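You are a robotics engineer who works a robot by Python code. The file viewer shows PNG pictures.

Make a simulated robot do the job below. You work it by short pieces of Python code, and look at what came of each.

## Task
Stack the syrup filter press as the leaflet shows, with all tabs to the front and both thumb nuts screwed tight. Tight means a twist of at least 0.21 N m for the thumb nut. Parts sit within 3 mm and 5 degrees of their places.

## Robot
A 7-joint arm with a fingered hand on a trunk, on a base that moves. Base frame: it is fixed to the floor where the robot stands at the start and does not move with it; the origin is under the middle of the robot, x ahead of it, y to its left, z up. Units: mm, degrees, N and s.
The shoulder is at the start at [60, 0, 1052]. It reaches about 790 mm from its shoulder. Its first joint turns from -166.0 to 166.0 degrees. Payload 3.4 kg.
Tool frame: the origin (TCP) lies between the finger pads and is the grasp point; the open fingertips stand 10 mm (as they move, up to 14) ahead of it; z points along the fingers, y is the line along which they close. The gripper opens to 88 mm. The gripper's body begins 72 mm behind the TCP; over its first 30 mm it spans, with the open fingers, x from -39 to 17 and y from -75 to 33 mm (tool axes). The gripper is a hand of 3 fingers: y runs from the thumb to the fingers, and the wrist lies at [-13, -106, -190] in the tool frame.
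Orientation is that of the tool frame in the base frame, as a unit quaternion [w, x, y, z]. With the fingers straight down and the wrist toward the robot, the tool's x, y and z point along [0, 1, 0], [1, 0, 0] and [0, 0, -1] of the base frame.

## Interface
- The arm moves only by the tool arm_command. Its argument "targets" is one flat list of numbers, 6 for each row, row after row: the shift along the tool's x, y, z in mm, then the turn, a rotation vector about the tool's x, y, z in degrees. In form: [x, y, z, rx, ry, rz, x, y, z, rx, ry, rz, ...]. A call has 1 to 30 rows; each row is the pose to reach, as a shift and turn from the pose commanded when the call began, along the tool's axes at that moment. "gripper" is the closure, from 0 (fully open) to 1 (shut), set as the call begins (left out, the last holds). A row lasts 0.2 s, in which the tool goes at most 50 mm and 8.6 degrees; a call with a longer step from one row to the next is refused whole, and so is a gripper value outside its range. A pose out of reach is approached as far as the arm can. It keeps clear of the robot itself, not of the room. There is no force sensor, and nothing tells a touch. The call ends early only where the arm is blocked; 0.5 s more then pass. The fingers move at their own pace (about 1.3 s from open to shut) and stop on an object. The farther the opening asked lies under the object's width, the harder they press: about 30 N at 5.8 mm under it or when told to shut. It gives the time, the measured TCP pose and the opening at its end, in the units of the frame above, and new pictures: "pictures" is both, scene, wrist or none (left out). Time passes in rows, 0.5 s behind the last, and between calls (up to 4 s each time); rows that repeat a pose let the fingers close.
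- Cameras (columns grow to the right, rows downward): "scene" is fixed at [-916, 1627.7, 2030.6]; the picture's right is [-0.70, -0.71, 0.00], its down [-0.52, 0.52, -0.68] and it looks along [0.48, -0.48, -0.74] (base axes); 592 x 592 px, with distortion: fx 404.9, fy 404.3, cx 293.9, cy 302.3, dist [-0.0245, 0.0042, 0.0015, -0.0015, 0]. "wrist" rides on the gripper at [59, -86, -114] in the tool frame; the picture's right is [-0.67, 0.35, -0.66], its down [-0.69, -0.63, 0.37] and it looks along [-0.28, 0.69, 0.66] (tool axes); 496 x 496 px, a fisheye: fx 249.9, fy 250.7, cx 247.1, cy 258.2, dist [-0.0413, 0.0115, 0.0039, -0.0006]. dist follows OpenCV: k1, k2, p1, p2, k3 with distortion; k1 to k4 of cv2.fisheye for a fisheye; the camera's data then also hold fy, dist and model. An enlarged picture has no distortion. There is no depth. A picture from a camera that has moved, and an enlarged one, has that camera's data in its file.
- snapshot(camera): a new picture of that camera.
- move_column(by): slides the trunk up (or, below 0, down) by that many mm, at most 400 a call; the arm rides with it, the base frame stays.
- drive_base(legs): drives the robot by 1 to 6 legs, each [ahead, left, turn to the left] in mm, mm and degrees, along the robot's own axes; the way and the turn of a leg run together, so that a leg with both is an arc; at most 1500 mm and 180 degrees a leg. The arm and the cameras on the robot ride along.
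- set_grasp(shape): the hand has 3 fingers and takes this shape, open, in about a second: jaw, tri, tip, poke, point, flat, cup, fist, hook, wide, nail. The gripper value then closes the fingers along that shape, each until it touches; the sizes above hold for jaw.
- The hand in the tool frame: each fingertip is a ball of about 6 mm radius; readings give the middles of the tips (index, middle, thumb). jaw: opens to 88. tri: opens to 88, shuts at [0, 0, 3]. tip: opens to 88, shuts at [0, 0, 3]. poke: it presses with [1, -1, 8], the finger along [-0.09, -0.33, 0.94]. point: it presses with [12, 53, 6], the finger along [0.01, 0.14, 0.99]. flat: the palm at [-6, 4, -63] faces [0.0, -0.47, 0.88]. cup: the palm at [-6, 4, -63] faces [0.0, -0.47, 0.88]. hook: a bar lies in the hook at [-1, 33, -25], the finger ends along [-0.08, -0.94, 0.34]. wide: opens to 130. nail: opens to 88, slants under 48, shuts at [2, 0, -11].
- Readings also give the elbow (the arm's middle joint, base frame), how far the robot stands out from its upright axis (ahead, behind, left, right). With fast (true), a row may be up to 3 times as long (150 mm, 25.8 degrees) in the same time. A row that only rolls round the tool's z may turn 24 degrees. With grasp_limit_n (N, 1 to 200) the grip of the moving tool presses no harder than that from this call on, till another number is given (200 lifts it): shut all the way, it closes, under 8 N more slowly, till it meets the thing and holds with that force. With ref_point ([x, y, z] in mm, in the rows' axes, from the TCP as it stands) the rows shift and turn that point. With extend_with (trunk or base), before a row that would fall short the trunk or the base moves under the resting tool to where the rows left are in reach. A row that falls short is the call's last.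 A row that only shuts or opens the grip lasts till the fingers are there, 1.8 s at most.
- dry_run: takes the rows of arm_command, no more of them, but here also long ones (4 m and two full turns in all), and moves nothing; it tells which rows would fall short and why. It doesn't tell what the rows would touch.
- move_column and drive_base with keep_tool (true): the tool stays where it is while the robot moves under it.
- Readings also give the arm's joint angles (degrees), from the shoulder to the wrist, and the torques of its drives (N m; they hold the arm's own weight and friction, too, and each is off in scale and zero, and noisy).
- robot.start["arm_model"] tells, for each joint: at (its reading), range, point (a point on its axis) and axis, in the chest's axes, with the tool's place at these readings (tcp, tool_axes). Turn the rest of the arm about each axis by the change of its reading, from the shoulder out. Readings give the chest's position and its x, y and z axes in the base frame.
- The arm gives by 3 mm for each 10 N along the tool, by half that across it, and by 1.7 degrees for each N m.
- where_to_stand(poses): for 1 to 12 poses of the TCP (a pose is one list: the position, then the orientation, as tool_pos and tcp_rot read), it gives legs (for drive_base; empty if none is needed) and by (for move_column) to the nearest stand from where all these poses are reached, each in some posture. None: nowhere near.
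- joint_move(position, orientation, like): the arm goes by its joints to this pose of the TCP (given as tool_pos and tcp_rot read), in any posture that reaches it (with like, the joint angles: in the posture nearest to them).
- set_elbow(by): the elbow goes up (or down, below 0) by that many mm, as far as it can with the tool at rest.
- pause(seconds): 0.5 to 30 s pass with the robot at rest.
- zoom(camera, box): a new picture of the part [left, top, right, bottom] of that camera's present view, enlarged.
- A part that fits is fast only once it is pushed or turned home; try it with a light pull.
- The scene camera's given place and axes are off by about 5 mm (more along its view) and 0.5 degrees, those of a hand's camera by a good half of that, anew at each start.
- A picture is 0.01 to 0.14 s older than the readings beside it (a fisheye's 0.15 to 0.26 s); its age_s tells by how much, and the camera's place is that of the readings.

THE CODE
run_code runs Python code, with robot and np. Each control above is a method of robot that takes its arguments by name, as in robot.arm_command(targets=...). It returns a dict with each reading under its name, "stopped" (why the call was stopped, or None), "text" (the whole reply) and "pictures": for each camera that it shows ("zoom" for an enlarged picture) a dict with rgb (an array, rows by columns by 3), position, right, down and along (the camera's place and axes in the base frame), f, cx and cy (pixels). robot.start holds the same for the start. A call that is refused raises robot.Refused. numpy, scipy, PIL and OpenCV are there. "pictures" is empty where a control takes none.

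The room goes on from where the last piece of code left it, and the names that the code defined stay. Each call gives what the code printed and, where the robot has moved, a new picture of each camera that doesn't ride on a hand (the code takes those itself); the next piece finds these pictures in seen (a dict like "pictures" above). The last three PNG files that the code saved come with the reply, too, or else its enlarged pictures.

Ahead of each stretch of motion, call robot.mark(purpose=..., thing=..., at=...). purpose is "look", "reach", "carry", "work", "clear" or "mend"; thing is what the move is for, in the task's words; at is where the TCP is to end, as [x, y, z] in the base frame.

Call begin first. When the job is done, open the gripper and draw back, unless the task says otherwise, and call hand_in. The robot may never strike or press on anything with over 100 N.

Request:
begin()

```text
The code runs in /workdir/runs/start0.
clock: 0.0
tool_pos: [376.8, -140.1, 1171.3]
tcp_rot: [0.0, 0.708, 0.706, 0.0]
grip_width: 87.2
shape: jaw
fingertips: [[4.4, 49.9, 1.9], [-9.1, 50.3, 3.1], [-0.3, -50.1, 1.1]]
joint angles: [25.1, -17.9, -8.2, 104.7, 19.1, 62.5, -37.8]
joint torques: [-0.32, -3.28, 0.47, -6.2, 0.1, -0.37, -0.02]
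elbow: [16.2, 14.5, 1308.6]
trunk travel left (down, up): [-525.0, 65.0]
robot x, y, heading: [3.2, -2.0, -0.1]
stands out: [441.0, 245.0, 238.0, 237.0]
chest position: [0.3, -1.1, 1050.6]
chest axes: [[1.0, 0.0, 0.0007], [0.0, 1.0, -0.0004], [-0.0007, 0.0004, 1.0]]
at 0 s; pictures: scene
```

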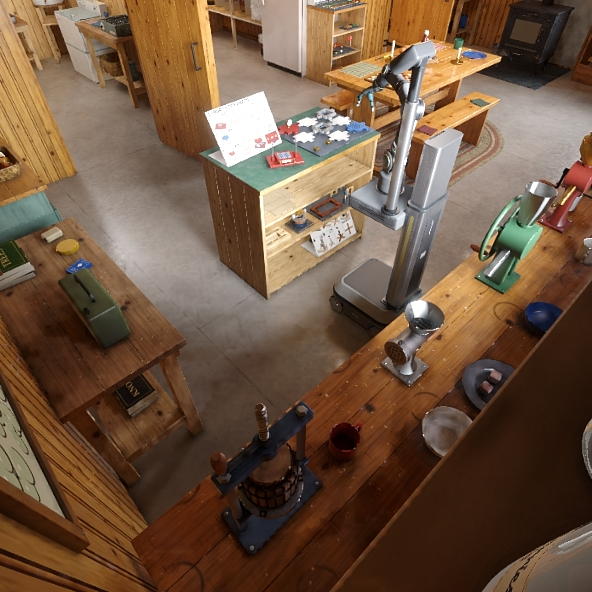

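```python
from PIL import Image
print(robot.start.keys())
print(robot.start['arm_model'])
def save(p,name): Image.fromarray(np.asarray(p['rgb']).astype(np.uint8)).save(name)
z1=robot.zoom(camera='scene',box=[195,80,295,180]); save(z1['pictures']['zoom'],'z1.png')
z2=robot.zoom(camera='scene',box=[270,85,370,185]); save(z2['pictures']['zoom'],'z2.png')
w=robot.snapshot(camera='wrist'); save(w['pictures']['wrist'],'w0.png')
print({k:v for k,v in z1['pictures']['zoom'].items() if k!='rgb'}, z1['pictures']['zoom']['rgb'].shape)
print({k:v for k,v in w['pictures']['wrist'].items() if k!='rgb'})
```

```text
dict_keys(['stopped', 'text', 'clock', 'tool_pos', 'tcp_rot', 'grip_width', 'shape', 'fingertips', 'joint angles', 'joint torques', 'elbow', 'trunk travel left (down, up)', 'robot x, y, heading', 'stands out', 'chest position', 'chest axes', 'pictures', 'arm_model'])
{'at': [25.08, -17.92, -8.22, 104.69, 19.14, 62.53, -37.79], 'range': [[-164.0, 164.0], [-84.0, 118.0], [-147.0, 147.0], [2.0, 147.0], [-164.0, 164.0], [-115.0, 115.0], [-172.0, 172.0]], 'point': [[60.6, -0.3, -153.2], [60.7, -0.4, 0.3], [39.0, 9.8, 74.7], [15.5, 15.4, 258.5], [96.4, -39.0, 297.9], [273.2, -154.1, 309.0], [315.3, -154.1, 253.1]], 'axis': [[-0.0007, 0.0004, -1.0], [0.4239, 0.9057, 0.0001], [-0.278, 0.1301, 0.9517], [0.5428, 0.8387, 0.0439], [0.8371, -0.5445, 0.0526], [0.4905, 0.7897, 0.3686], [0.6011, -0.0003, -0.7992]], 'slides': [False, False, False, False, False, False, False], 'tcp': [378.9, -141.4, 119.1], 'tool_axes': [[0.001, 1.0, 0.0004], [1.0, -0.001, -0.0009], [-0.0009, 0.0004, -1.0]]}
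{'position': array([-916. , 1627.7, 2030.6]), 'right': array([-0.7024, -0.7118,  0.    ]), 'down': array([-0.5236,  0.5166, -0.6775]), 'along': array([ 0.4822, -0.4759, -0.7355]), 'f': 2347.6, 'cx': 581.0, 'cy': 1304.4, 'age_s': 0.049} (592, 592, 3)
{'position': array([ 291.6,  -82.3, 1285.5]), 'right': array([ 0.3469, -0.6696,  0.6568]), 'down': array([-0.6299, -0.6852, -0.3658]), 'along': array([ 0.6949, -0.2868, -0.6594]), 'f': 249.9, 'cx': 247.1, 'cy': 258.2, 'fy': 250.7, 'dist': array([-0.0413,  0.0115,  0.0039, -0.0006]), 'model': 'fisheye', 'age_s': 0.173}
at 0 s; pictures: z1.png, z2.png, w0.png
```

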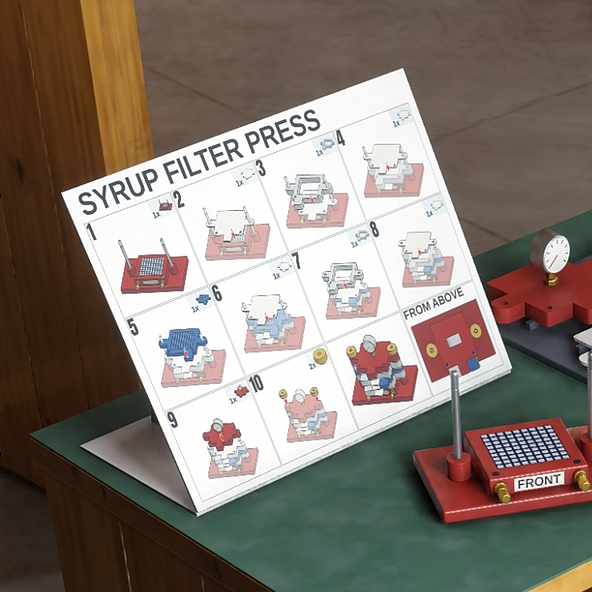

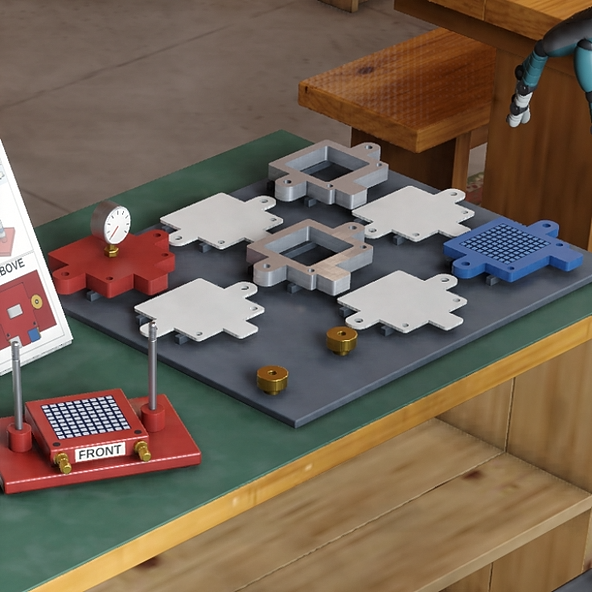

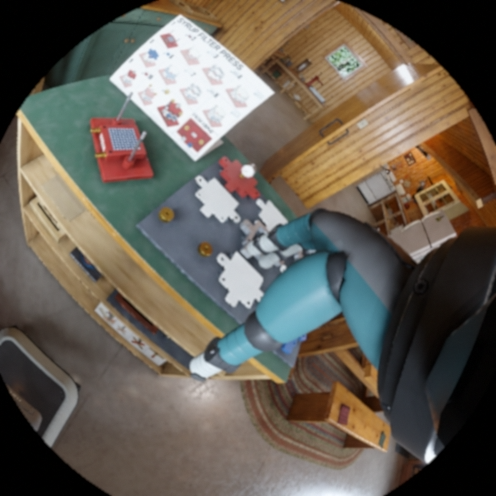

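```python
def zoom(cam,box,name=None):
    z=robot.zoom(camera=cam,box=box)['pictures']['zoom']
    if name: save(z,name)
    return z
a=zoom('scene',[205,98,245,138],'a.png')
b=zoom('scene',[235,92,280,137],'b.png')
c=zoom('scene',[215,122,280,172],'c.png')
```

```text
at 0 s; pictures: a.png, b.png, c.png
```

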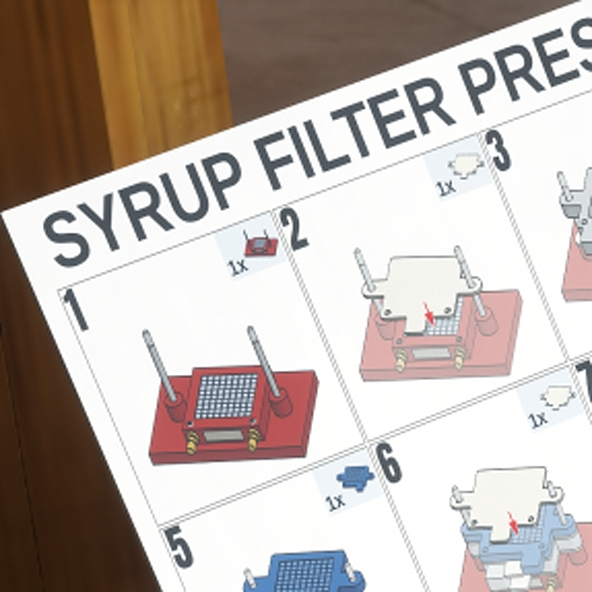

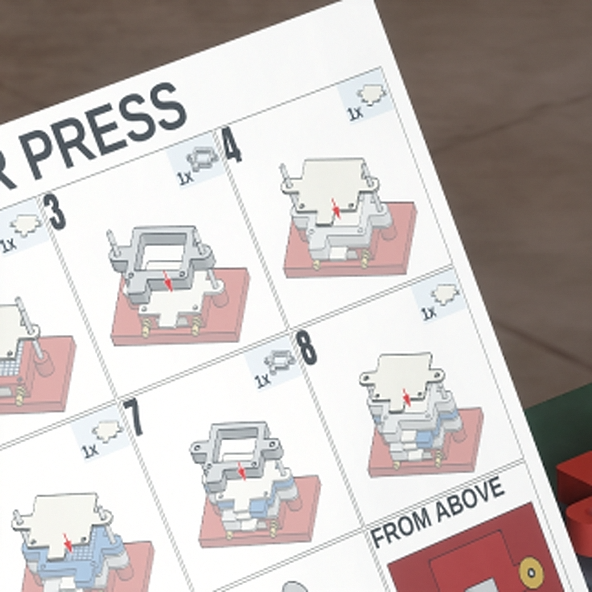

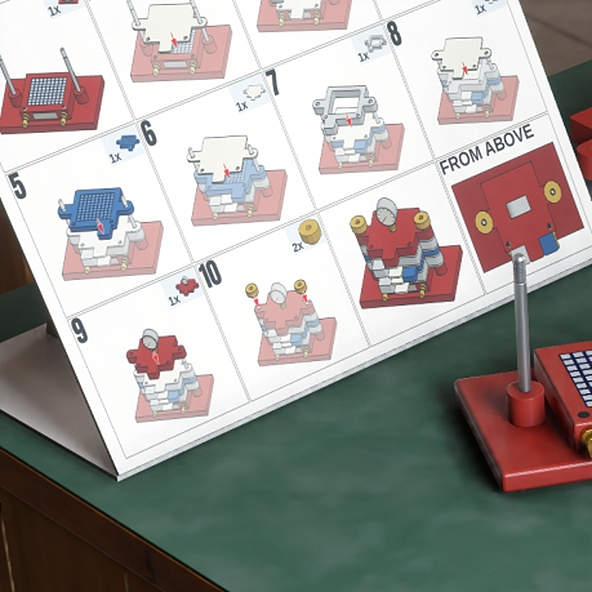

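```python
wa=zoom('wrist',[105,5,280,170],'a.png')
wb=zoom('wrist',[70,90,180,200],'b.png')
wc=zoom('wrist',[135,150,305,320],'c.png')
for z in (wa,wb,wc): print({k:v for k,v in z.items() if k!='rgb'}, z['rgb'].shape)
```

```text
{'position': array([ 291.6,  -82.3, 1285.5]), 'right': array([ 0.3469, -0.6696,  0.6568]), 'down': array([-0.6299, -0.6852, -0.3658]), 'along': array([ 0.6949, -0.2868, -0.6594]), 'f': 209.4, 'cx': 449.0, 'cy': 449.0, 'age_s': 0.173} (496, 496, 3)
{'position': array([ 291.6,  -82.3, 1285.5]), 'right': array([ 0.3469, -0.6696,  0.6568]), 'down': array([-0.6299, -0.6852, -0.3658]), 'along': array([ 0.6949, -0.2868, -0.6594]), 'f': 580.0, 'cx': 659.4, 'cy': 630.8, 'age_s': 0.173} (496, 496, 3)
{'position': array([ 291.6,  -82.3, 1285.5]), 'right': array([ 0.3469, -0.6696,  0.6568]), 'down': array([-0.6299, -0.6852, -0.3658]), 'along': array([ 0.6949, -0.2868, -0.6594]), 'f': 634.1, 'cx': 334.0, 'cy': 321.8, 'age_s': 0.173} (496, 496, 3)
at 0 s; pictures: a.png, b.png, c.png
```

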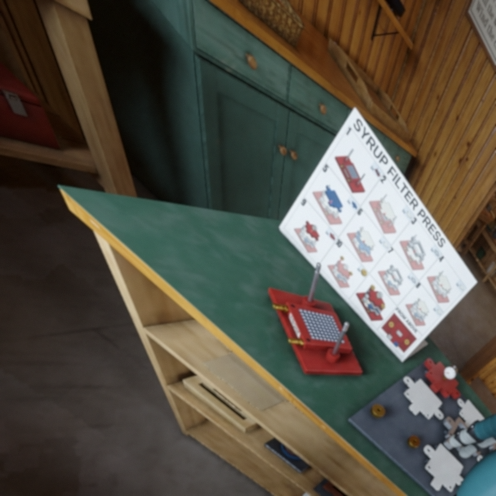

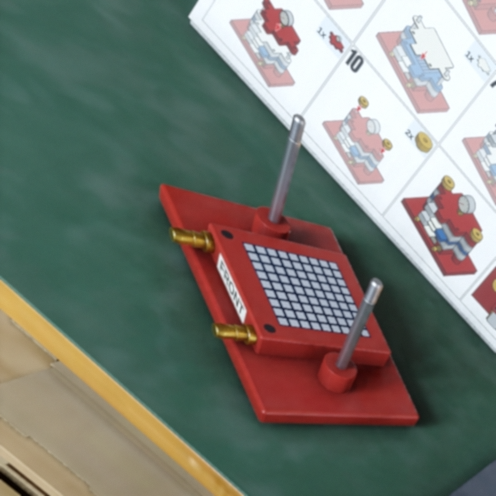

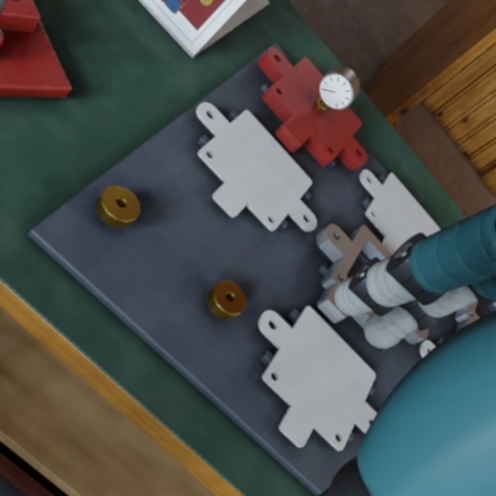

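```python
import cv2
from scipy.spatial.transform import Rotation as Rot
from scipy.optimize import least_squares
np.set_printoptions(precision=2,suppress=True,linewidth=160)
def ray(p,u,v):
    if p.get('model')=='fisheye':
        K=np.array([[p['f'],0,p['cx']],[0,p['fy'],p['cy']],[0,0,1.]])
        xy=cv2.fisheye.undistortPoints(np.array([[[u,v]]],float),K,np.array(p['dist'],float))[0,0]
    elif 'dist' in p:
        K=np.array([[p['f'],0,p['cx']],[0,p['fy'],p['cy']],[0,0,1.]])
        xy=cv2.undistortPoints(np.array([[[u,v]]],float),K,np.array(p['dist'],float))[0,0]
    else:
        xy=((u-p['cx'])/p['f'],(v-p['cy'])/p['f'])
    d=xy[0]*np.array(p['right'])+xy[1]*np.array(p['down'])+np.array(p['along'])
    return np.array(p['position'],float), d/np.linalg.norm(d)
def proj(p,X):
    X=np.atleast_2d(np.array(X,float))-np.array(p['position'])
    c=np.stack([X@np.array(p['right']),X@np.array(p['down']),X@np.array(p['along'])],1)
    if p.get('model')=='fisheye':
        r=np.hypot(c[:,0],c[:,1]); th=np.arctan2(r,c[:,2]); k=p['dist']
        td=th*(1+k[0]*th**2+k[1]*th**4+k[2]*th**6+k[3]*th**8)
        return np.stack([p['f']*td*c[:,0]/r+p['cx'],p['fy']*td*c[:,1]/r+p['cy']],1)
    if 'dist' in p:
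        K=np.array([[p['f'],0,p['cx']],[0,p['fy'],p['cy']],[0,0,1.]])
        return cv2.projectPoints(c,np.zeros(3),np.zeros(3),K,np.array(p['dist'],float))[0][:,0]
    return np.stack([p['f']*c[:,0]/c[:,2]+p['cx'],p['f']*c[:,1]/c[:,2]+p['cy']],1)
def atz(p,u,v,z):
    o,d=ray(p,u,v); return o+d*(z-o[2])/d[2]
def tri(*obs):
    A=np.zeros((3,3));b=np.zeros(3);rs=[]
    for p,u,v in obs:
        o,d=ray(p,u,v);M=np.eye(3)-np.outer(d,d);A+=M;b+=M@o;rs.append((o,M))
    X=np.linalg.solve(A,b)
    return X,[float(round(np.linalg.norm(M@(X-o)),2)) for o,M in rs]
Z2=z2['pictures']['zoom']; Z1=z1['pictures']['zoom']
print('rodL',tri((Z2,15.5,340),(wb,298,117)))
print('rodR',tri((Z2,153,324),(wb,376,281)))
print('nut1',tri((Z2,272,372),(wc,121,203)))
print('nut2',tri((Z2,341,333),(wc,230,297)))
print('tray corner',tri((Z2,297,422),(wc,30,233)))
print('base FL',tri((Z2,3,484),(wb,162,185)))
print('base FR',tri((Z2,201,455),(wb,264,415)))
print('gauge',tri((Z2,117,225),(wc,337,91)))
s1=zoom('scene',[262,140,312,180],'a.png')
s2=zoom('scene',[275,112,325,157],'b.png')
s3=zoom('scene',[312,100,372,150],'c.png')
```

```text
rodL (array([695.3 , 204.  , 998.44]), [2.35, 2.35])
rodR (array([ 630.36,   87.61, 1000.22]), [0.77, 0.77])
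nut1 (array([604.92, -52.96, 914.96]), [3.64, 3.64])
nut2 (array([ 606.22, -155.64,  921.12]), [4.75, 4.75])
tray corner (array([548.64, -28.73, 892.11]), [5.08, 5.08])
base FL (array([661.24, 259.45, 889.5 ]), [0.86, 0.86])
base FR (array([567.01,  87.33, 892.96]), [3.91, 3.91])
gauge (array([ 879.73, -108.09,  955.72]), [2.22, 2.22])
at 0 s; pictures: a.png, b.png, c.png
```

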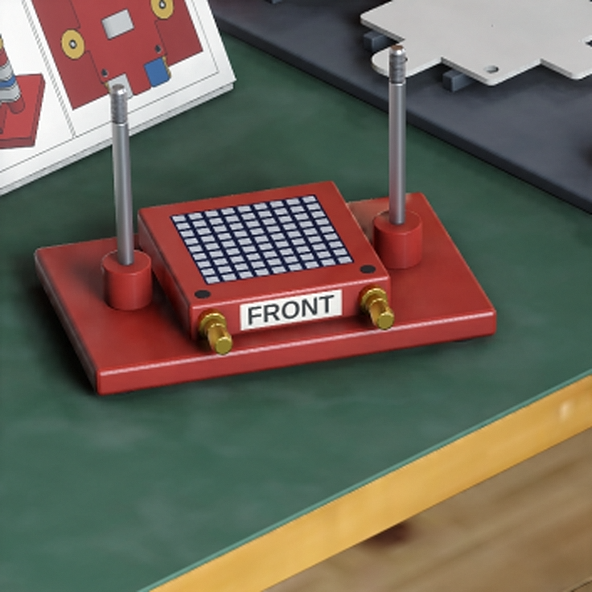

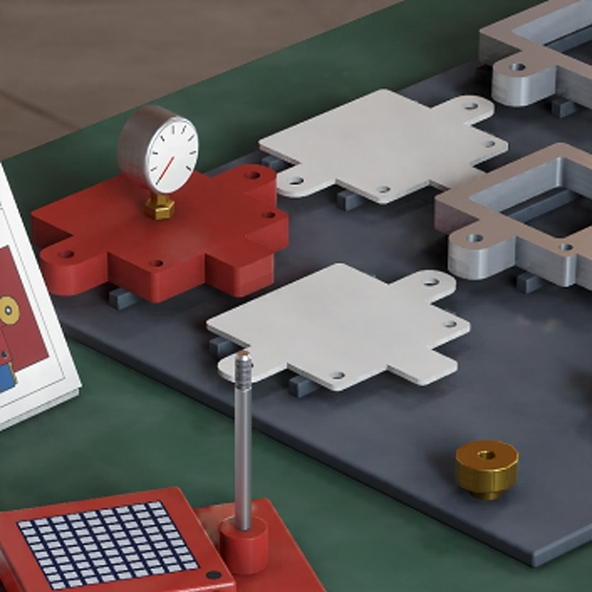

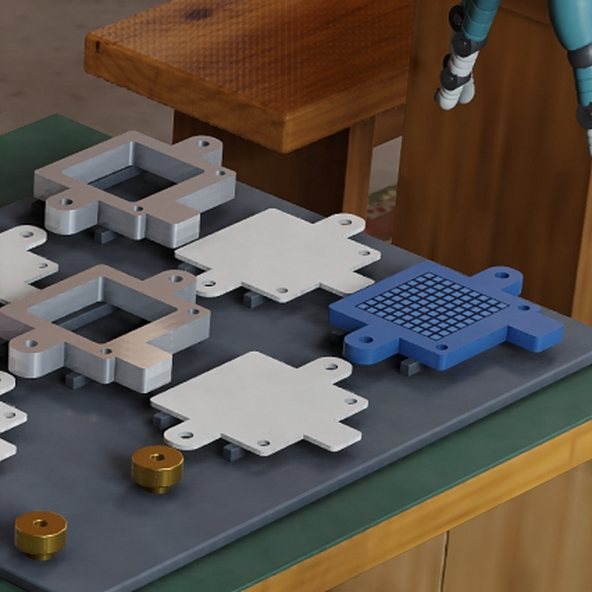

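```python
def rect(p,z,x0,x1,y0,y1,s=2.0,grid=50):
    # top view: up = +x, left = +y
    H=int((x1-x0)*s);W=int((y1-y0)*s)
    xs=x1-(np.arange(H)+0.0)/s; ys=y1-(np.arange(W)+0.0)/s
    X,Y=np.meshgrid(xs,ys,indexing='ij')
    uv=proj(p,np.stack([X.ravel(),Y.ravel(),np.full(X.size,z)],1)).astype(np.float32)
    im=cv2.remap(np.asarray(p['rgb']).astype(np.uint8),uv[:,0].reshape(H,W),uv[:,1].reshape(H,W),cv2.INTER_CUBIC)
    if grid:
        for x in np.arange(np.ceil(x0/grid)*grid,x1,grid):
            r=int(round((x1-x)*s)); cv2.line(im,(0,r),(8,r),(255,255,0),1); cv2.putText(im,str(int(x)),(10,r+4),0,0.4,(255,255,0),1)
            for y in np.arange(np.ceil(y0/grid)*grid,y1,grid):
                cv2.drawMarker(im,(int(round((y1-y)*s)),r),(255,255,0),cv2.MARKER_CROSS,5,1)
        for y in np.arange(np.ceil(y0/grid)*grid,y1,grid):
            c=int(round((y1-y)*s)); cv2.line(im,(c,0),(c,8),(255,255,0),1); cv2.putText(im,str(int(y)),(c-12,20),0,0.4,(255,255,0),1)
    return im
def sv(im,name): Image.fromarray(im).save(name)
sv(rect(Z2,905,480,1000,-560,60,1.7),'a.png')
sv(rect(wc,905,480,1000,-400,60,1.7),'b.png')
hz=zoom('scene',[345,75,390,120],'c.png')
```

```text
at 0 s; pictures: a.png, b.png, c.png
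```

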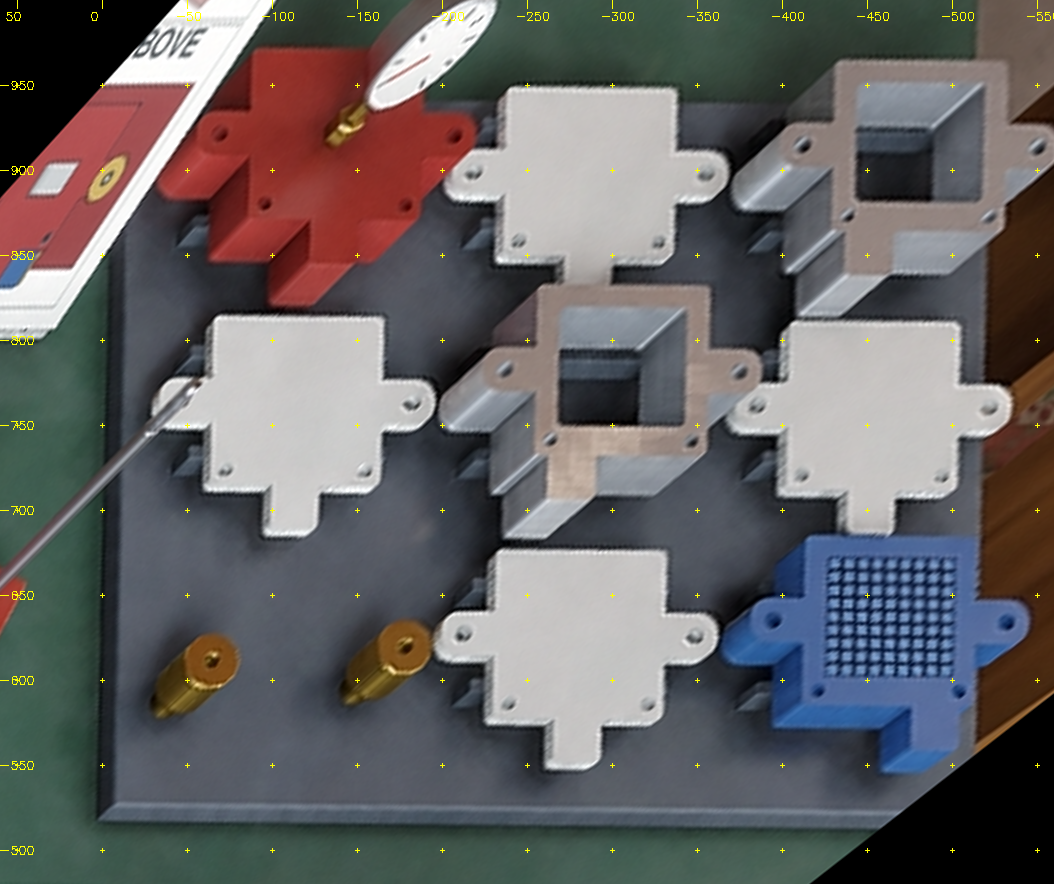

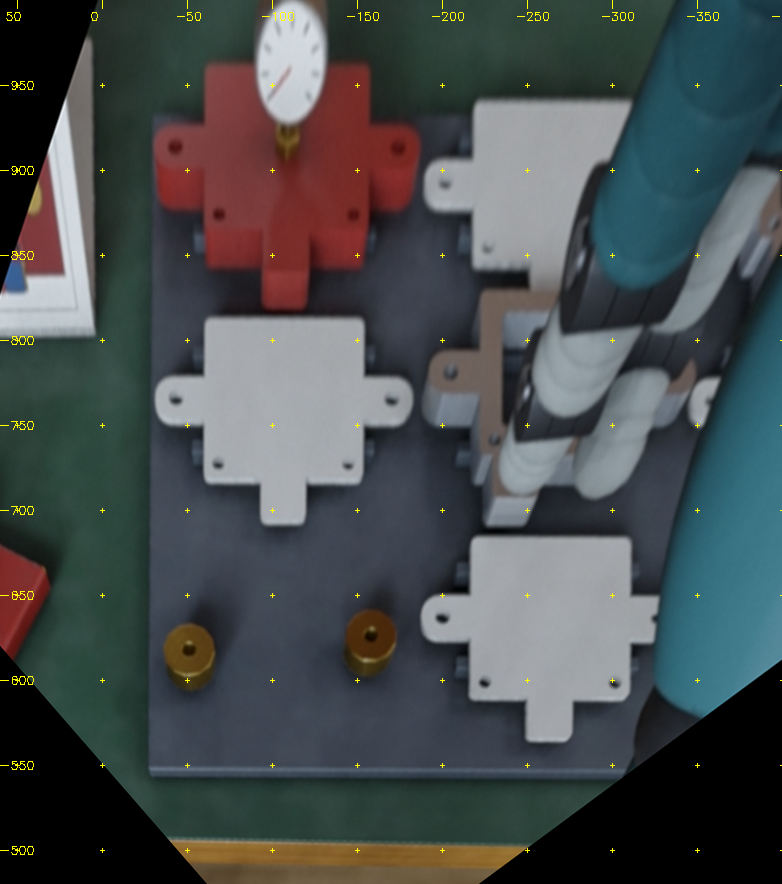

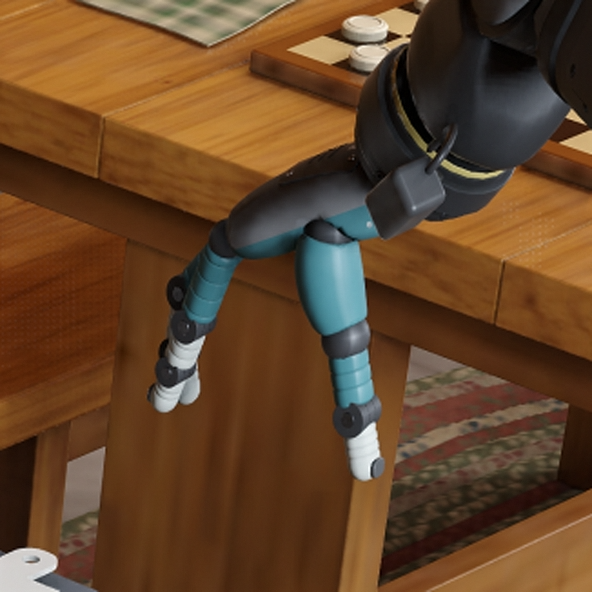

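```python
W0=w['pictures']['wrist']
print(ray(W0,167,213)[1],ray(wc,121,203)[1])
S0=robot.start['pictures']['scene']
print(proj(S0,atz(Z2,272,372,905)), {k:v for k,v in Z2.items() if k!='rgb'})
def up(p,name,k=2):
    sv(cv2.resize(np.asarray(p['rgb']).astype(np.uint8),None,fx=k,fy=k,interpolation=cv2.INTER_CUBIC),name)
wd=zoom('wrist',[185,150,275,240]); up(wd,'a.png')
we=zoom('wrist',[150,200,275,325]); up(we,'b.png')
wf=zoom('wrist',[80,90,170,190]); up(wf,'c.png')
```

```text
[ 0.65  0.06 -0.76] [ 0.65  0.06 -0.76]
[[316.13 147.56]] {'position': array([-916. , 1627.7, 2030.6]), 'right': array([-0.7 , -0.71,  0.  ]), 'down': array([-0.52,  0.52, -0.68]), 'along': array([ 0.48, -0.48, -0.74]), 'f': 2345.6, 'cx': 142.1, 'cy': 1274.6, 'age_s': 0.049}
at 0 s; pictures: a.png, b.png, c.png
```

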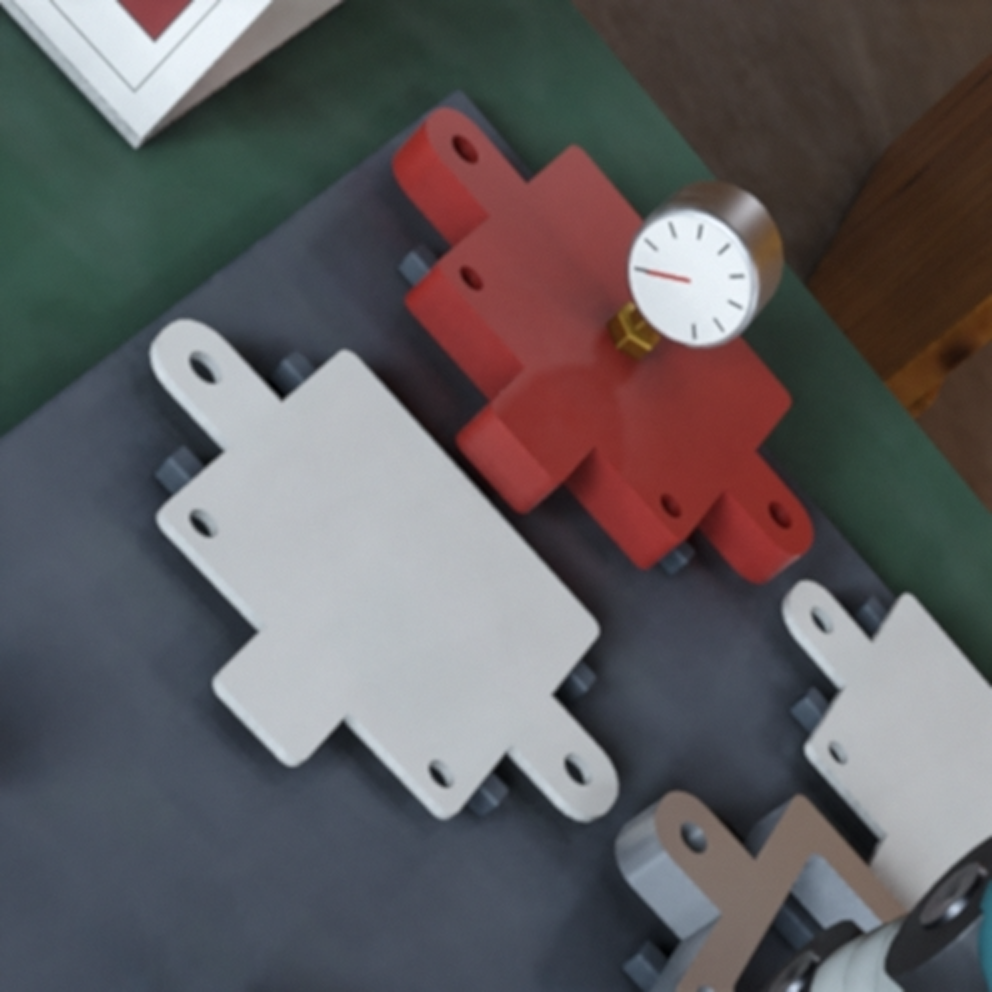

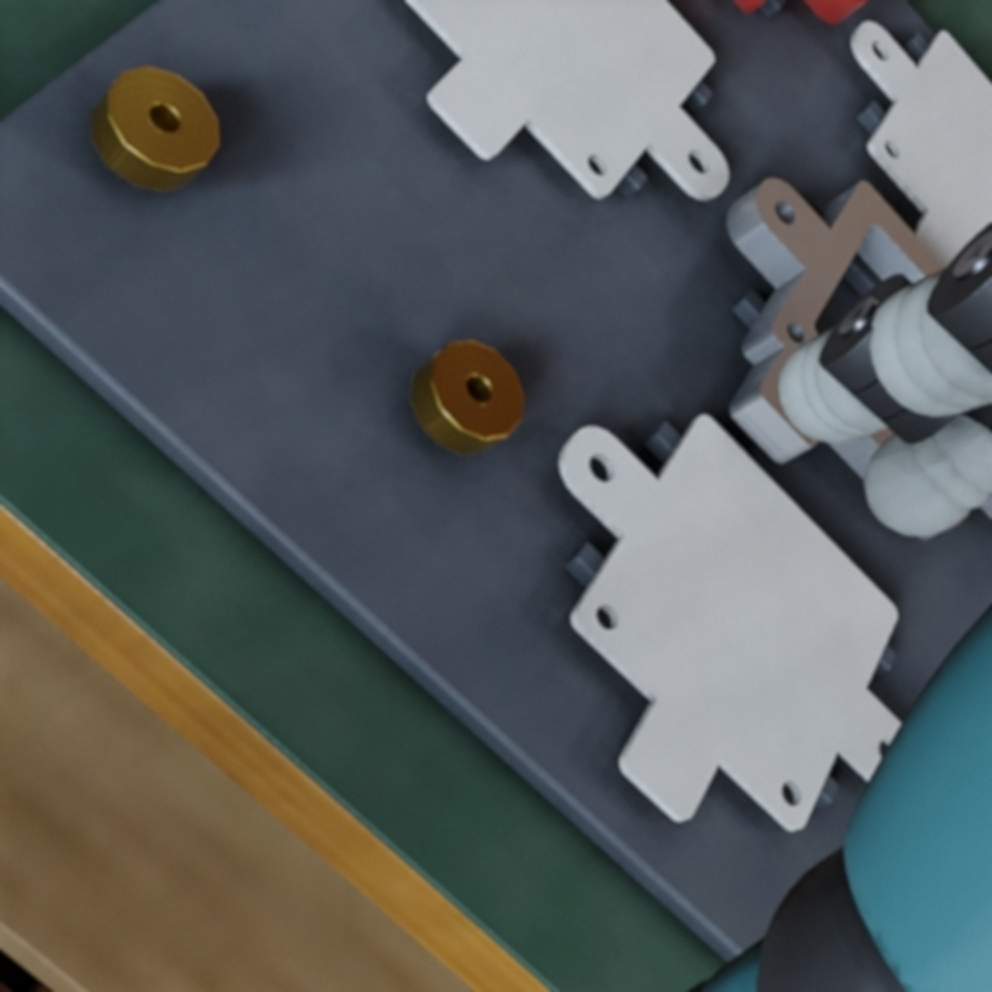

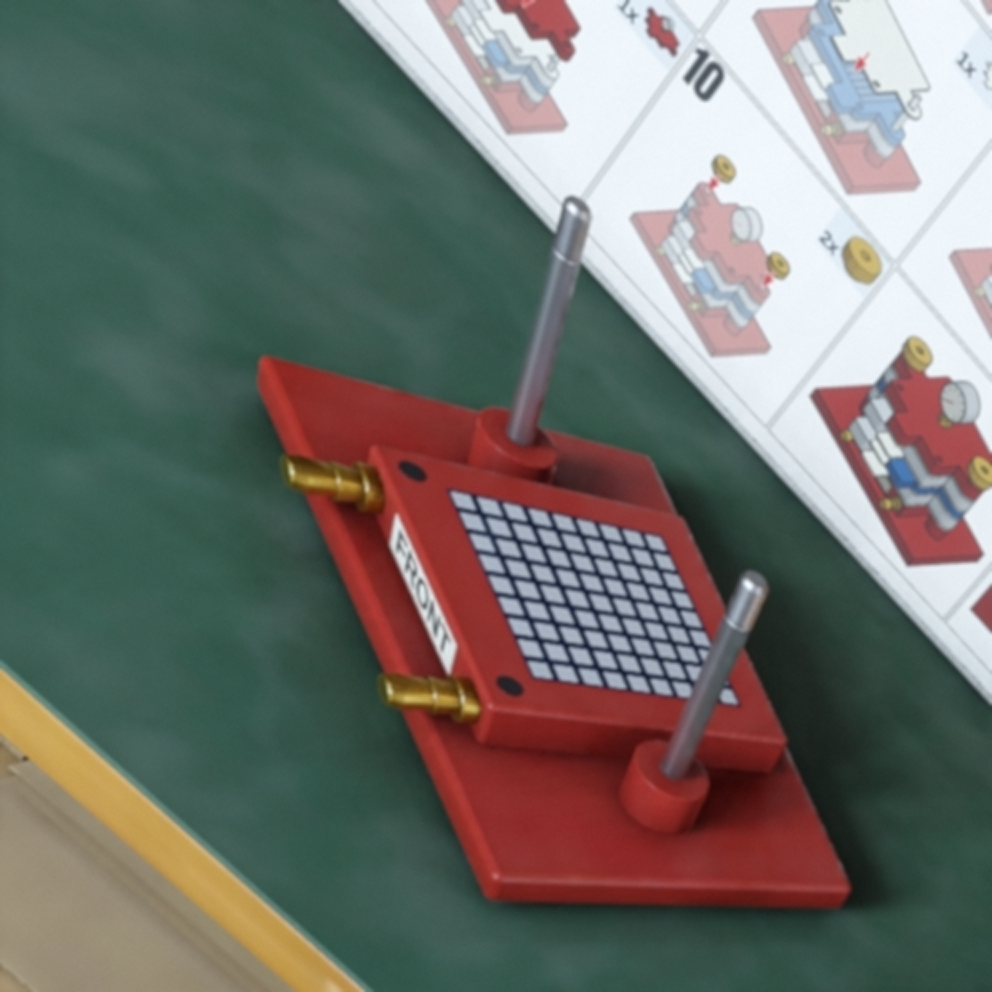

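```python
def h2(U,V,k=2): return ((U+0.5)/k-0.5,(V+0.5)/k-0.5)
obs={ 
'P1_eR':[(wd,*h2(577,768)),(s2,431,282)],'P1_pL':[(wd,*h2(203,523)),(s2,336,375)],'P1_pR':[(wd,*h2(440,773)),(s2,448,324)],
'T_eL':[(wd,*h2(465,149)),(s2,67,254)],'T_eR':[(wd,*h2(780,515)),(s2,252,175)],'T_pL':[(wd,*h2(471,277)),(s2,156,263)],'T_pR':[(wd,*h2(670,505)),(s2,268,214)],
'P3_eL':[(wd,*h2(822,619)),(s2,297,180)],'P3_pL':[(wd,*h2(837,752)),(s2,383,189)],
'F1_eL':[(wd,*h2(693,836)),(s2,475,238)],'F1_pL':[(we,*h2(796,331)),(s2,565,247)],
'gauge':[(wd,*h2(690,281)),(s2,172,157)],
'n1':[(we,*h2(165,117)),(s2,487,455)],'n2':[(we,*h2(479,388)),(s3,157,456)],
'P2_eL':[(we,*h2(599,466)),(s3,186,435)],'P2_pL':[(we,*h2(605,616)),(s3,264,442)],'P2_pR':[(we,*h2(791,793)),(s3,350,401)],
'rodL':[(wf,*h2(576,202)),(s1,118,88)],'rodR':[(wf,*h2(753,577)),(s1,397,49)],'B_pL':[(wf,*h2(411,471)),(s1,202,294)],'B_pR':[(wf,*h2(509,686)),(s1,368,269)]}
def q2R(q): return Rot.from_quat([q[1],q[2],q[3],q[0]]).as_matrix()
def R2q(R):
    q=Rot.from_matrix(R).as_quat(); return [q[3],q[0],q[1],q[2]]
R0=q2R(robot.start['tcp_rot']); p0=np.array(robot.start['tool_pos'])
tips=[p0+R0@np.array(t) for t in robot.start['fingertips']]
print(proj(hz,tips))
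def adj(p,d):
    q=dict(p); C=np.stack([p['right'],p['down'],p['along']],1)
    U,_,Vt=np.linalg.svd(C); C=U@Vt
    q['position']=np.array(p['position'])+C@d[:3]; C=C@Rot.from_rotvec(np.radians(d[3:6])).as_matrix()
    q['right'],q['down'],q['along']=C.T; return q
names=list(obs)
X0=np.array([tri(*obs[n])[0] for n in names])
def res(x):
    dw,ds=x[:6],x[6:12]; X=x[12:].reshape(-1,3); r=[]
    for n,P in zip(names,X):
        (a,u,v),(b,u2,v2)=obs[n]
        r+=list((proj(adj(a,dw),P)[0]-[u,v])/0.7); r+=list((proj(adj(b,ds),P)[0]-[u2,v2])/1.0)
    r+=list(dw/[3,3,3,.3,.3,.3]); r+=list(ds/[5,5,10,.5,.5,.5])
    r+=list(((proj(adj(hz,ds),tips)-[[163,400],[188,394],[364,468]])/4).ravel())
    D=dict(zip(names,X)); pz=[D[n][2] for n in names if n[0]=='P']; r+=list((np.array(pz)-np.mean(pz))/0.3)
    return np.array(r)
sol=least_squares(res,np.r_[np.zeros(12),X0.ravel()])
print(sol.x[:12],sol.cost, len(sol.fun))
for n,P,Q in zip(names,sol.x[12:].reshape(-1,3),X0): print(n,P,Q)
dw0=sol.x[:6].copy(); ds0=sol.x[6:12].copy()
```

```text
[[106.36 428.74]
 [126.39 422.15]
 [306.21 495.55]]
[ 1.94  1.14 -1.58 -0.15  0.14  0.33  1.33 -1.64 -3.12 -0.31 -0.58 -0.18] 8.72653242854454 110
P1_eR [ 798.09 -180.57  880.38] [ 749.59 -167.44  915.64]
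P1_pL [759.03 -71.19 880.15] [721.72 -68.71 908.13]
P1_pR [ 757.8  -152.9   880.22] [ 714.72 -143.28  913.1 ]
T_eL [937.43 -46.81 893.21] [892.9  -44.51 919.83]
T_eR [ 936.17 -182.96  893.05] [ 881.55 -169.41  926.42]
T_pL [896.4  -73.04 893.15] [851.81 -69.16 921.11]
T_pR [ 895.08 -154.99  893.39] [ 844.47 -144.2   925.62]
P3_eL [ 935.08 -215.8   880.45] [ 876.76 -198.46  917.03]
P3_pL [ 893.84 -241.95  880.32] [ 835.43 -221.67  918.62]
F1_eL [ 797.6  -213.4   893.65] [ 745.87 -196.23  930.61]
F1_pL [ 757.08 -240.19  893.31] [ 704.93 -219.49  932.77]
gauge [ 927.23 -114.93  926.33] [ 878.46 -107.62  954.57]
n1 [634.64 -52.58 887.9 ] [604.62 -52.92 914.54]
n2 [ 642.58 -165.03  888.49] [ 605.68 -155.41  921.69]
P2_eL [ 660.41 -211.1   880.39] [ 618.63 -195.95  917.51]
P2_pL [ 619.11 -237.88  880.45] [ 578.85 -220.31  918.98]
P2_pR [ 618.51 -320.18  880.31] [ 573.72 -292.29  923.19]
rodL [719.71 217.13 982.57] [696.1  204.78 996.97]
rodR [656.26  96.85 982.58] [ 630.89   87.94 1000.33]
B_pL [671.42 211.86 895.76] [649.47 199.59 912.6 ]
B_pR [632.97 139.01 895.94] [610.58 128.68 914.66]
at 0 s; pictures: none, as the robot has not moved
```

```python
sv(rect(adj(Z2,ds0),880.3,530,1030,-580,20,1.8),'a.png')
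sv(rect(adj(wd,dw0),880.3,700,900,-210,-10,5,grid=10),'b.png')
sv(rect(adj(s1,ds0),895.8,560,800,30,290,4,grid=20),'c.png')
```

```text
at 0 s; pictures: a.png, b.png, c.png
```

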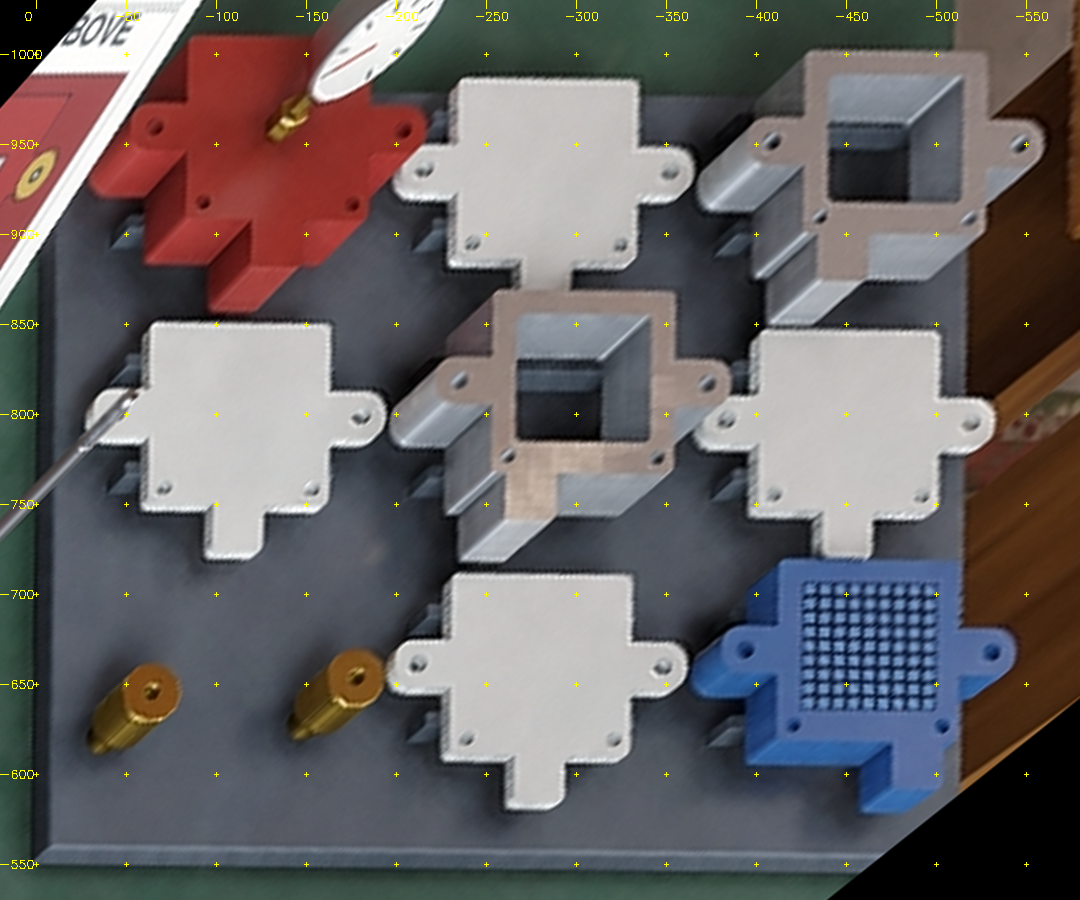

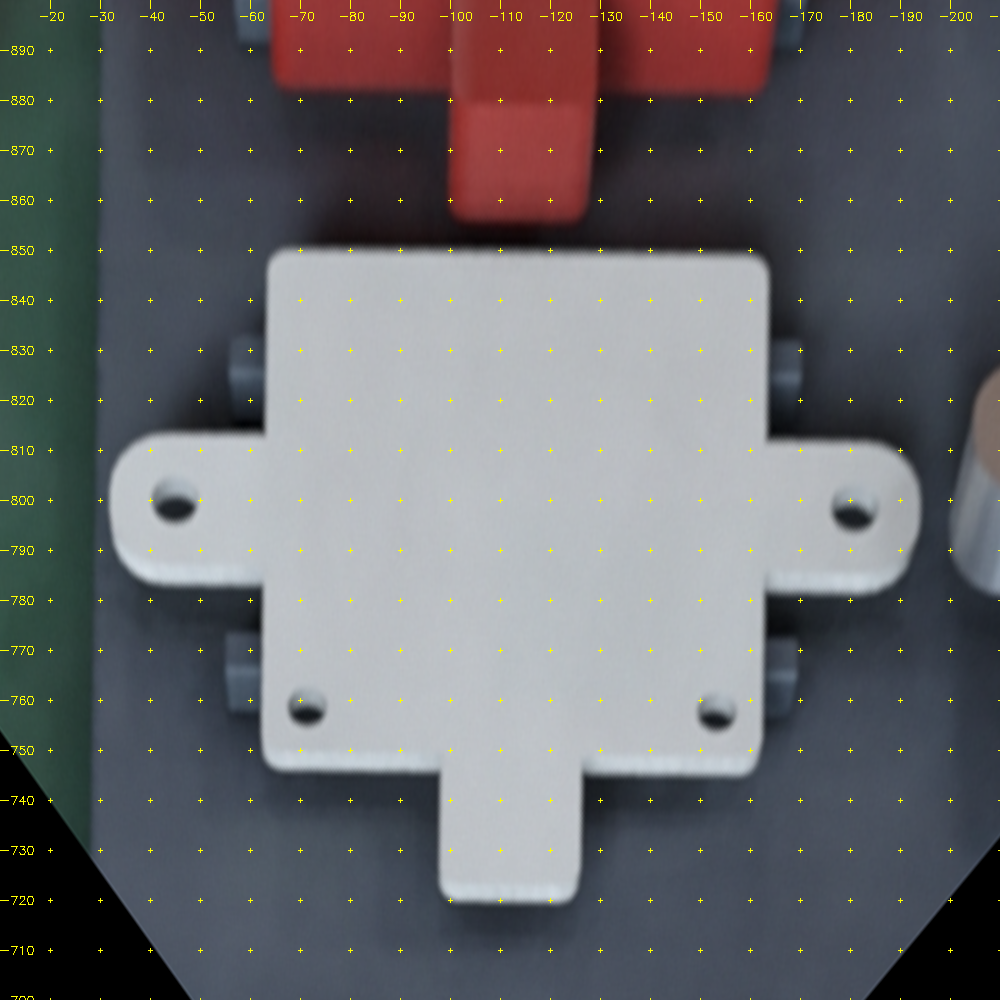

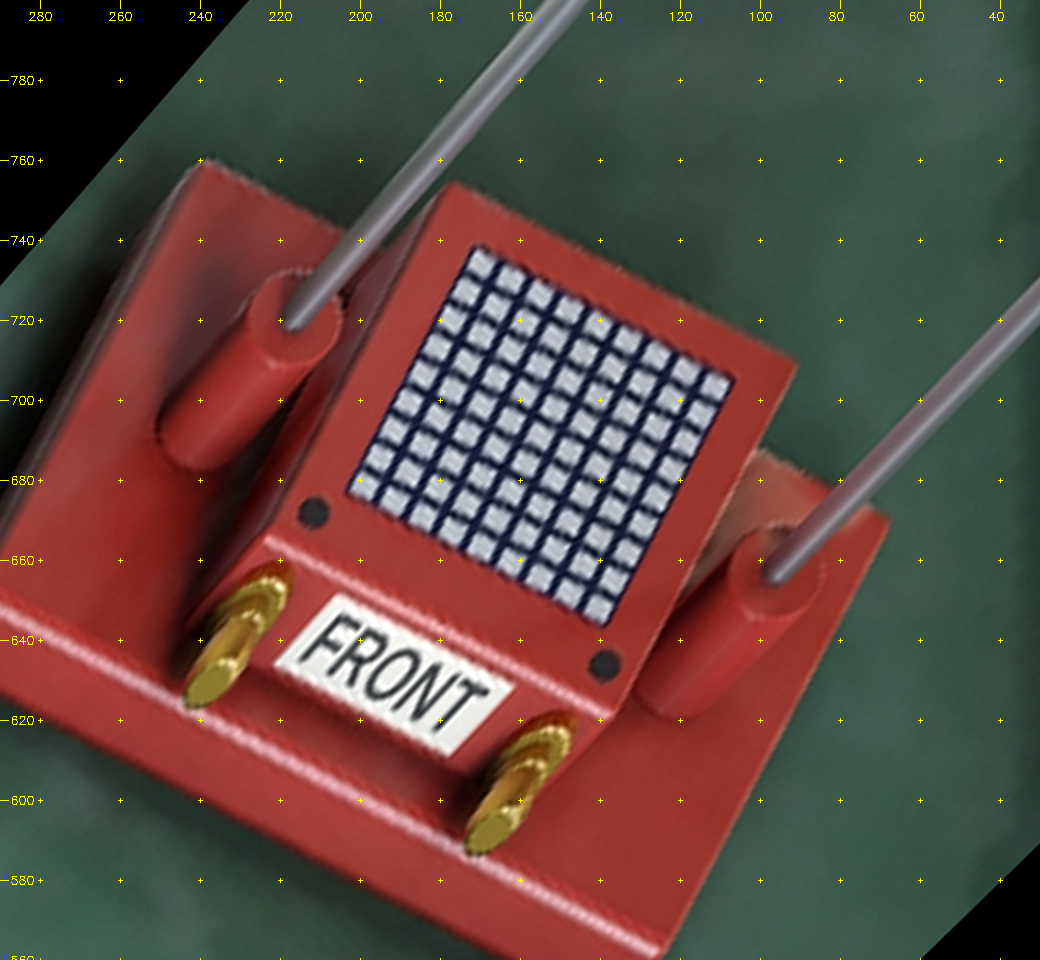

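```python
g1=zoom('scene',[310,160,450,340],'a.png')
g2=zoom('scene',[190,120,390,320],'b.png')
Z1a=adj(Z1,ds0); waa=adj(wa,dw0)
print('leaflet TL',tri((Z1a,62,192),(waa,355,108)))
print('leaflet TR',tri((Z1a,403,68),(waa,477,283)))
print('leaflet BL',tri((Z1a,197,513),(waa,279,228)))
print('leaflet BR',tri((Z1a,511,371),(waa,402,362)))
Z2a=adj(Z2,ds0)
print('tray',tri((Z2a,297,422),(adj(wc,dw0),30,233)))
for uv in [(130,567),(400,420),(585,321)]: print('counter edge',atz(Z2a,*uv,862))
def Ryaw(deg):  # fingers down; yaw 0 = wrist toward the robot
    return Rot.from_euler('z',deg,degrees=True).as_matrix()@np.array([[0,1,0],[1,0,0],[0,0,-1.]])
def pose(p,yaw): return [float(x) for x in list(p)+R2q(Ryaw(yaw))]
A=[pose([871,-284,884],-90),pose([632,186,900],-117.8),pose([632,186,1000],-117.8),pose([732,-451,884],-90)]
print(robot.where_to_stand(poses=A)['text'])
print(robot.where_to_stand(poses=A+[pose([932,-453,884],0)])['text'])
print(robot.where_to_stand(poses=[pose([932,-453,884],0),pose([688,157,1000],-27.8)])['text'])
```

```text
leaflet TL (array([1013.34,  430.62, 1125.06]), [0.6, 0.6])
leaflet TR (array([1017.48,    9.18, 1124.24]), [0.45, 0.45])
leaflet BL (array([864.26, 430.86, 863.09]), [0.3, 0.3])
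leaflet BR (array([866.87,   9.97, 860.65]), [0.69, 0.69])
tray (array([573.06, -25.6 , 867.4 ]), [0.52, 0.52])
counter edge [502.3 276.  862. ]
counter edge [ 510.42 -110.47  862.  ]
counter edge [ 514.33 -412.01  862.  ]
legs: None
by: None
legs: None
by: None
legs: None
by: None
at 0 s; pictures: scene, a.png, b.png
```

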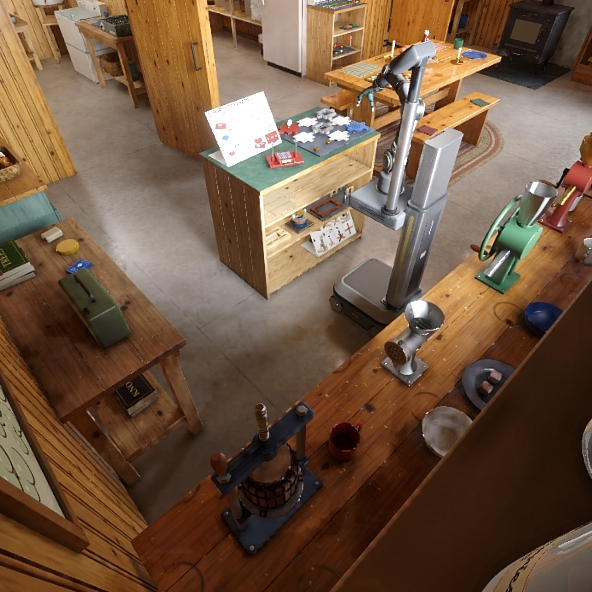

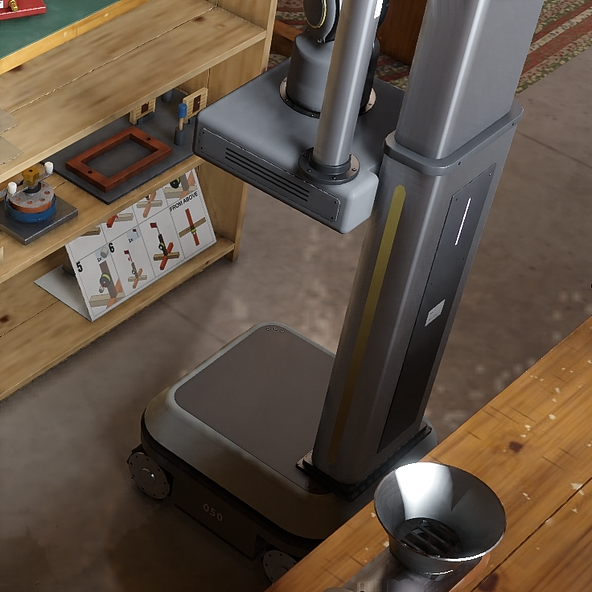

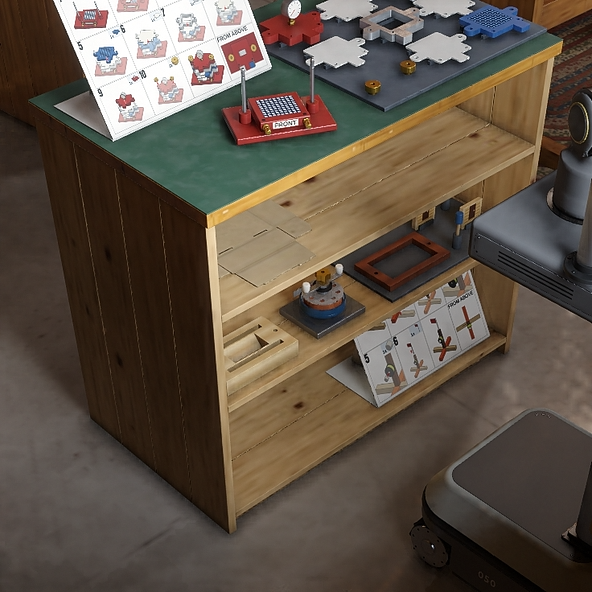

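```python
g1a=adj(g1,ds0); g2a=adj(g2,ds0)
print('counter foot',atz(g2a,233,532,0),atz(g2a,506,352,0),'top corner',atz(g2a,207,215,861),atz(g2a,563,40,861))
print('wheel',atz(g1a,152,500,0), 'base top', atz(g1a,175,395,200),atz(g1a,262,326,200))
print('chest',atz(g1a,197,118,850),atz(g1a,345,200,850))
for P in A+[pose([932,-453,884],0),pose([688,157,1000],-27.8),pose([660,-279,884],0)]:
    print(np.array(P),robot.where_to_stand(poses=[P])['text'].replace('\n',' '))
import inspect
try: print(inspect.signature(robot.where_to_stand), robot.where_to_stand.__doc__)
except Exception as e: print(e)
```

```text
counter foot [559.33 451.17   0.  ] [ 538.08 -518.63    0.  ] top corner [541.72 469.9  861.  ] [ 518.05 -527.22  861.  ]
wheel [160.41 202.62   0.  ] base top [206.68 104.63 200.  ] [ 215.29 -179.47  200.  ]
chest [200.9  142.15 850.  ] [-95.49 151.58 850.  ]
[ 871. -284.  884.    0.    1.    0.    0.] legs: None by: None
[632.   186.   900.     0.     0.97  -0.24   0.  ] legs: [[225.0, 75.0, 0.0]] by: 0.0
[ 632.    186.   1000.      0.      0.97   -0.24    0.  ] legs: [[225.0, 75.0, 0.0]] by: 0.0
[ 732. -451.  884.    0.    1.    0.    0.] legs: [[225.0, -225.0, 0.0]] by: 0.0
[ 932.   -453.    884.      0.      0.71    0.71    0.  ] legs: [[525.0, -825.0, 0.0]] by: 0.0
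[ 688.    157.   1000.      0.      0.86    0.52    0.  ] legs: [[150.0, 0.0, 0.0]] by: 0.0
[ 660.   -279.    884.      0.      0.71    0.71    0.  ] legs: [[150.0, 0.0, 0.0]] by: 0.0
(**given) None
at 0 s; pictures: scene
```

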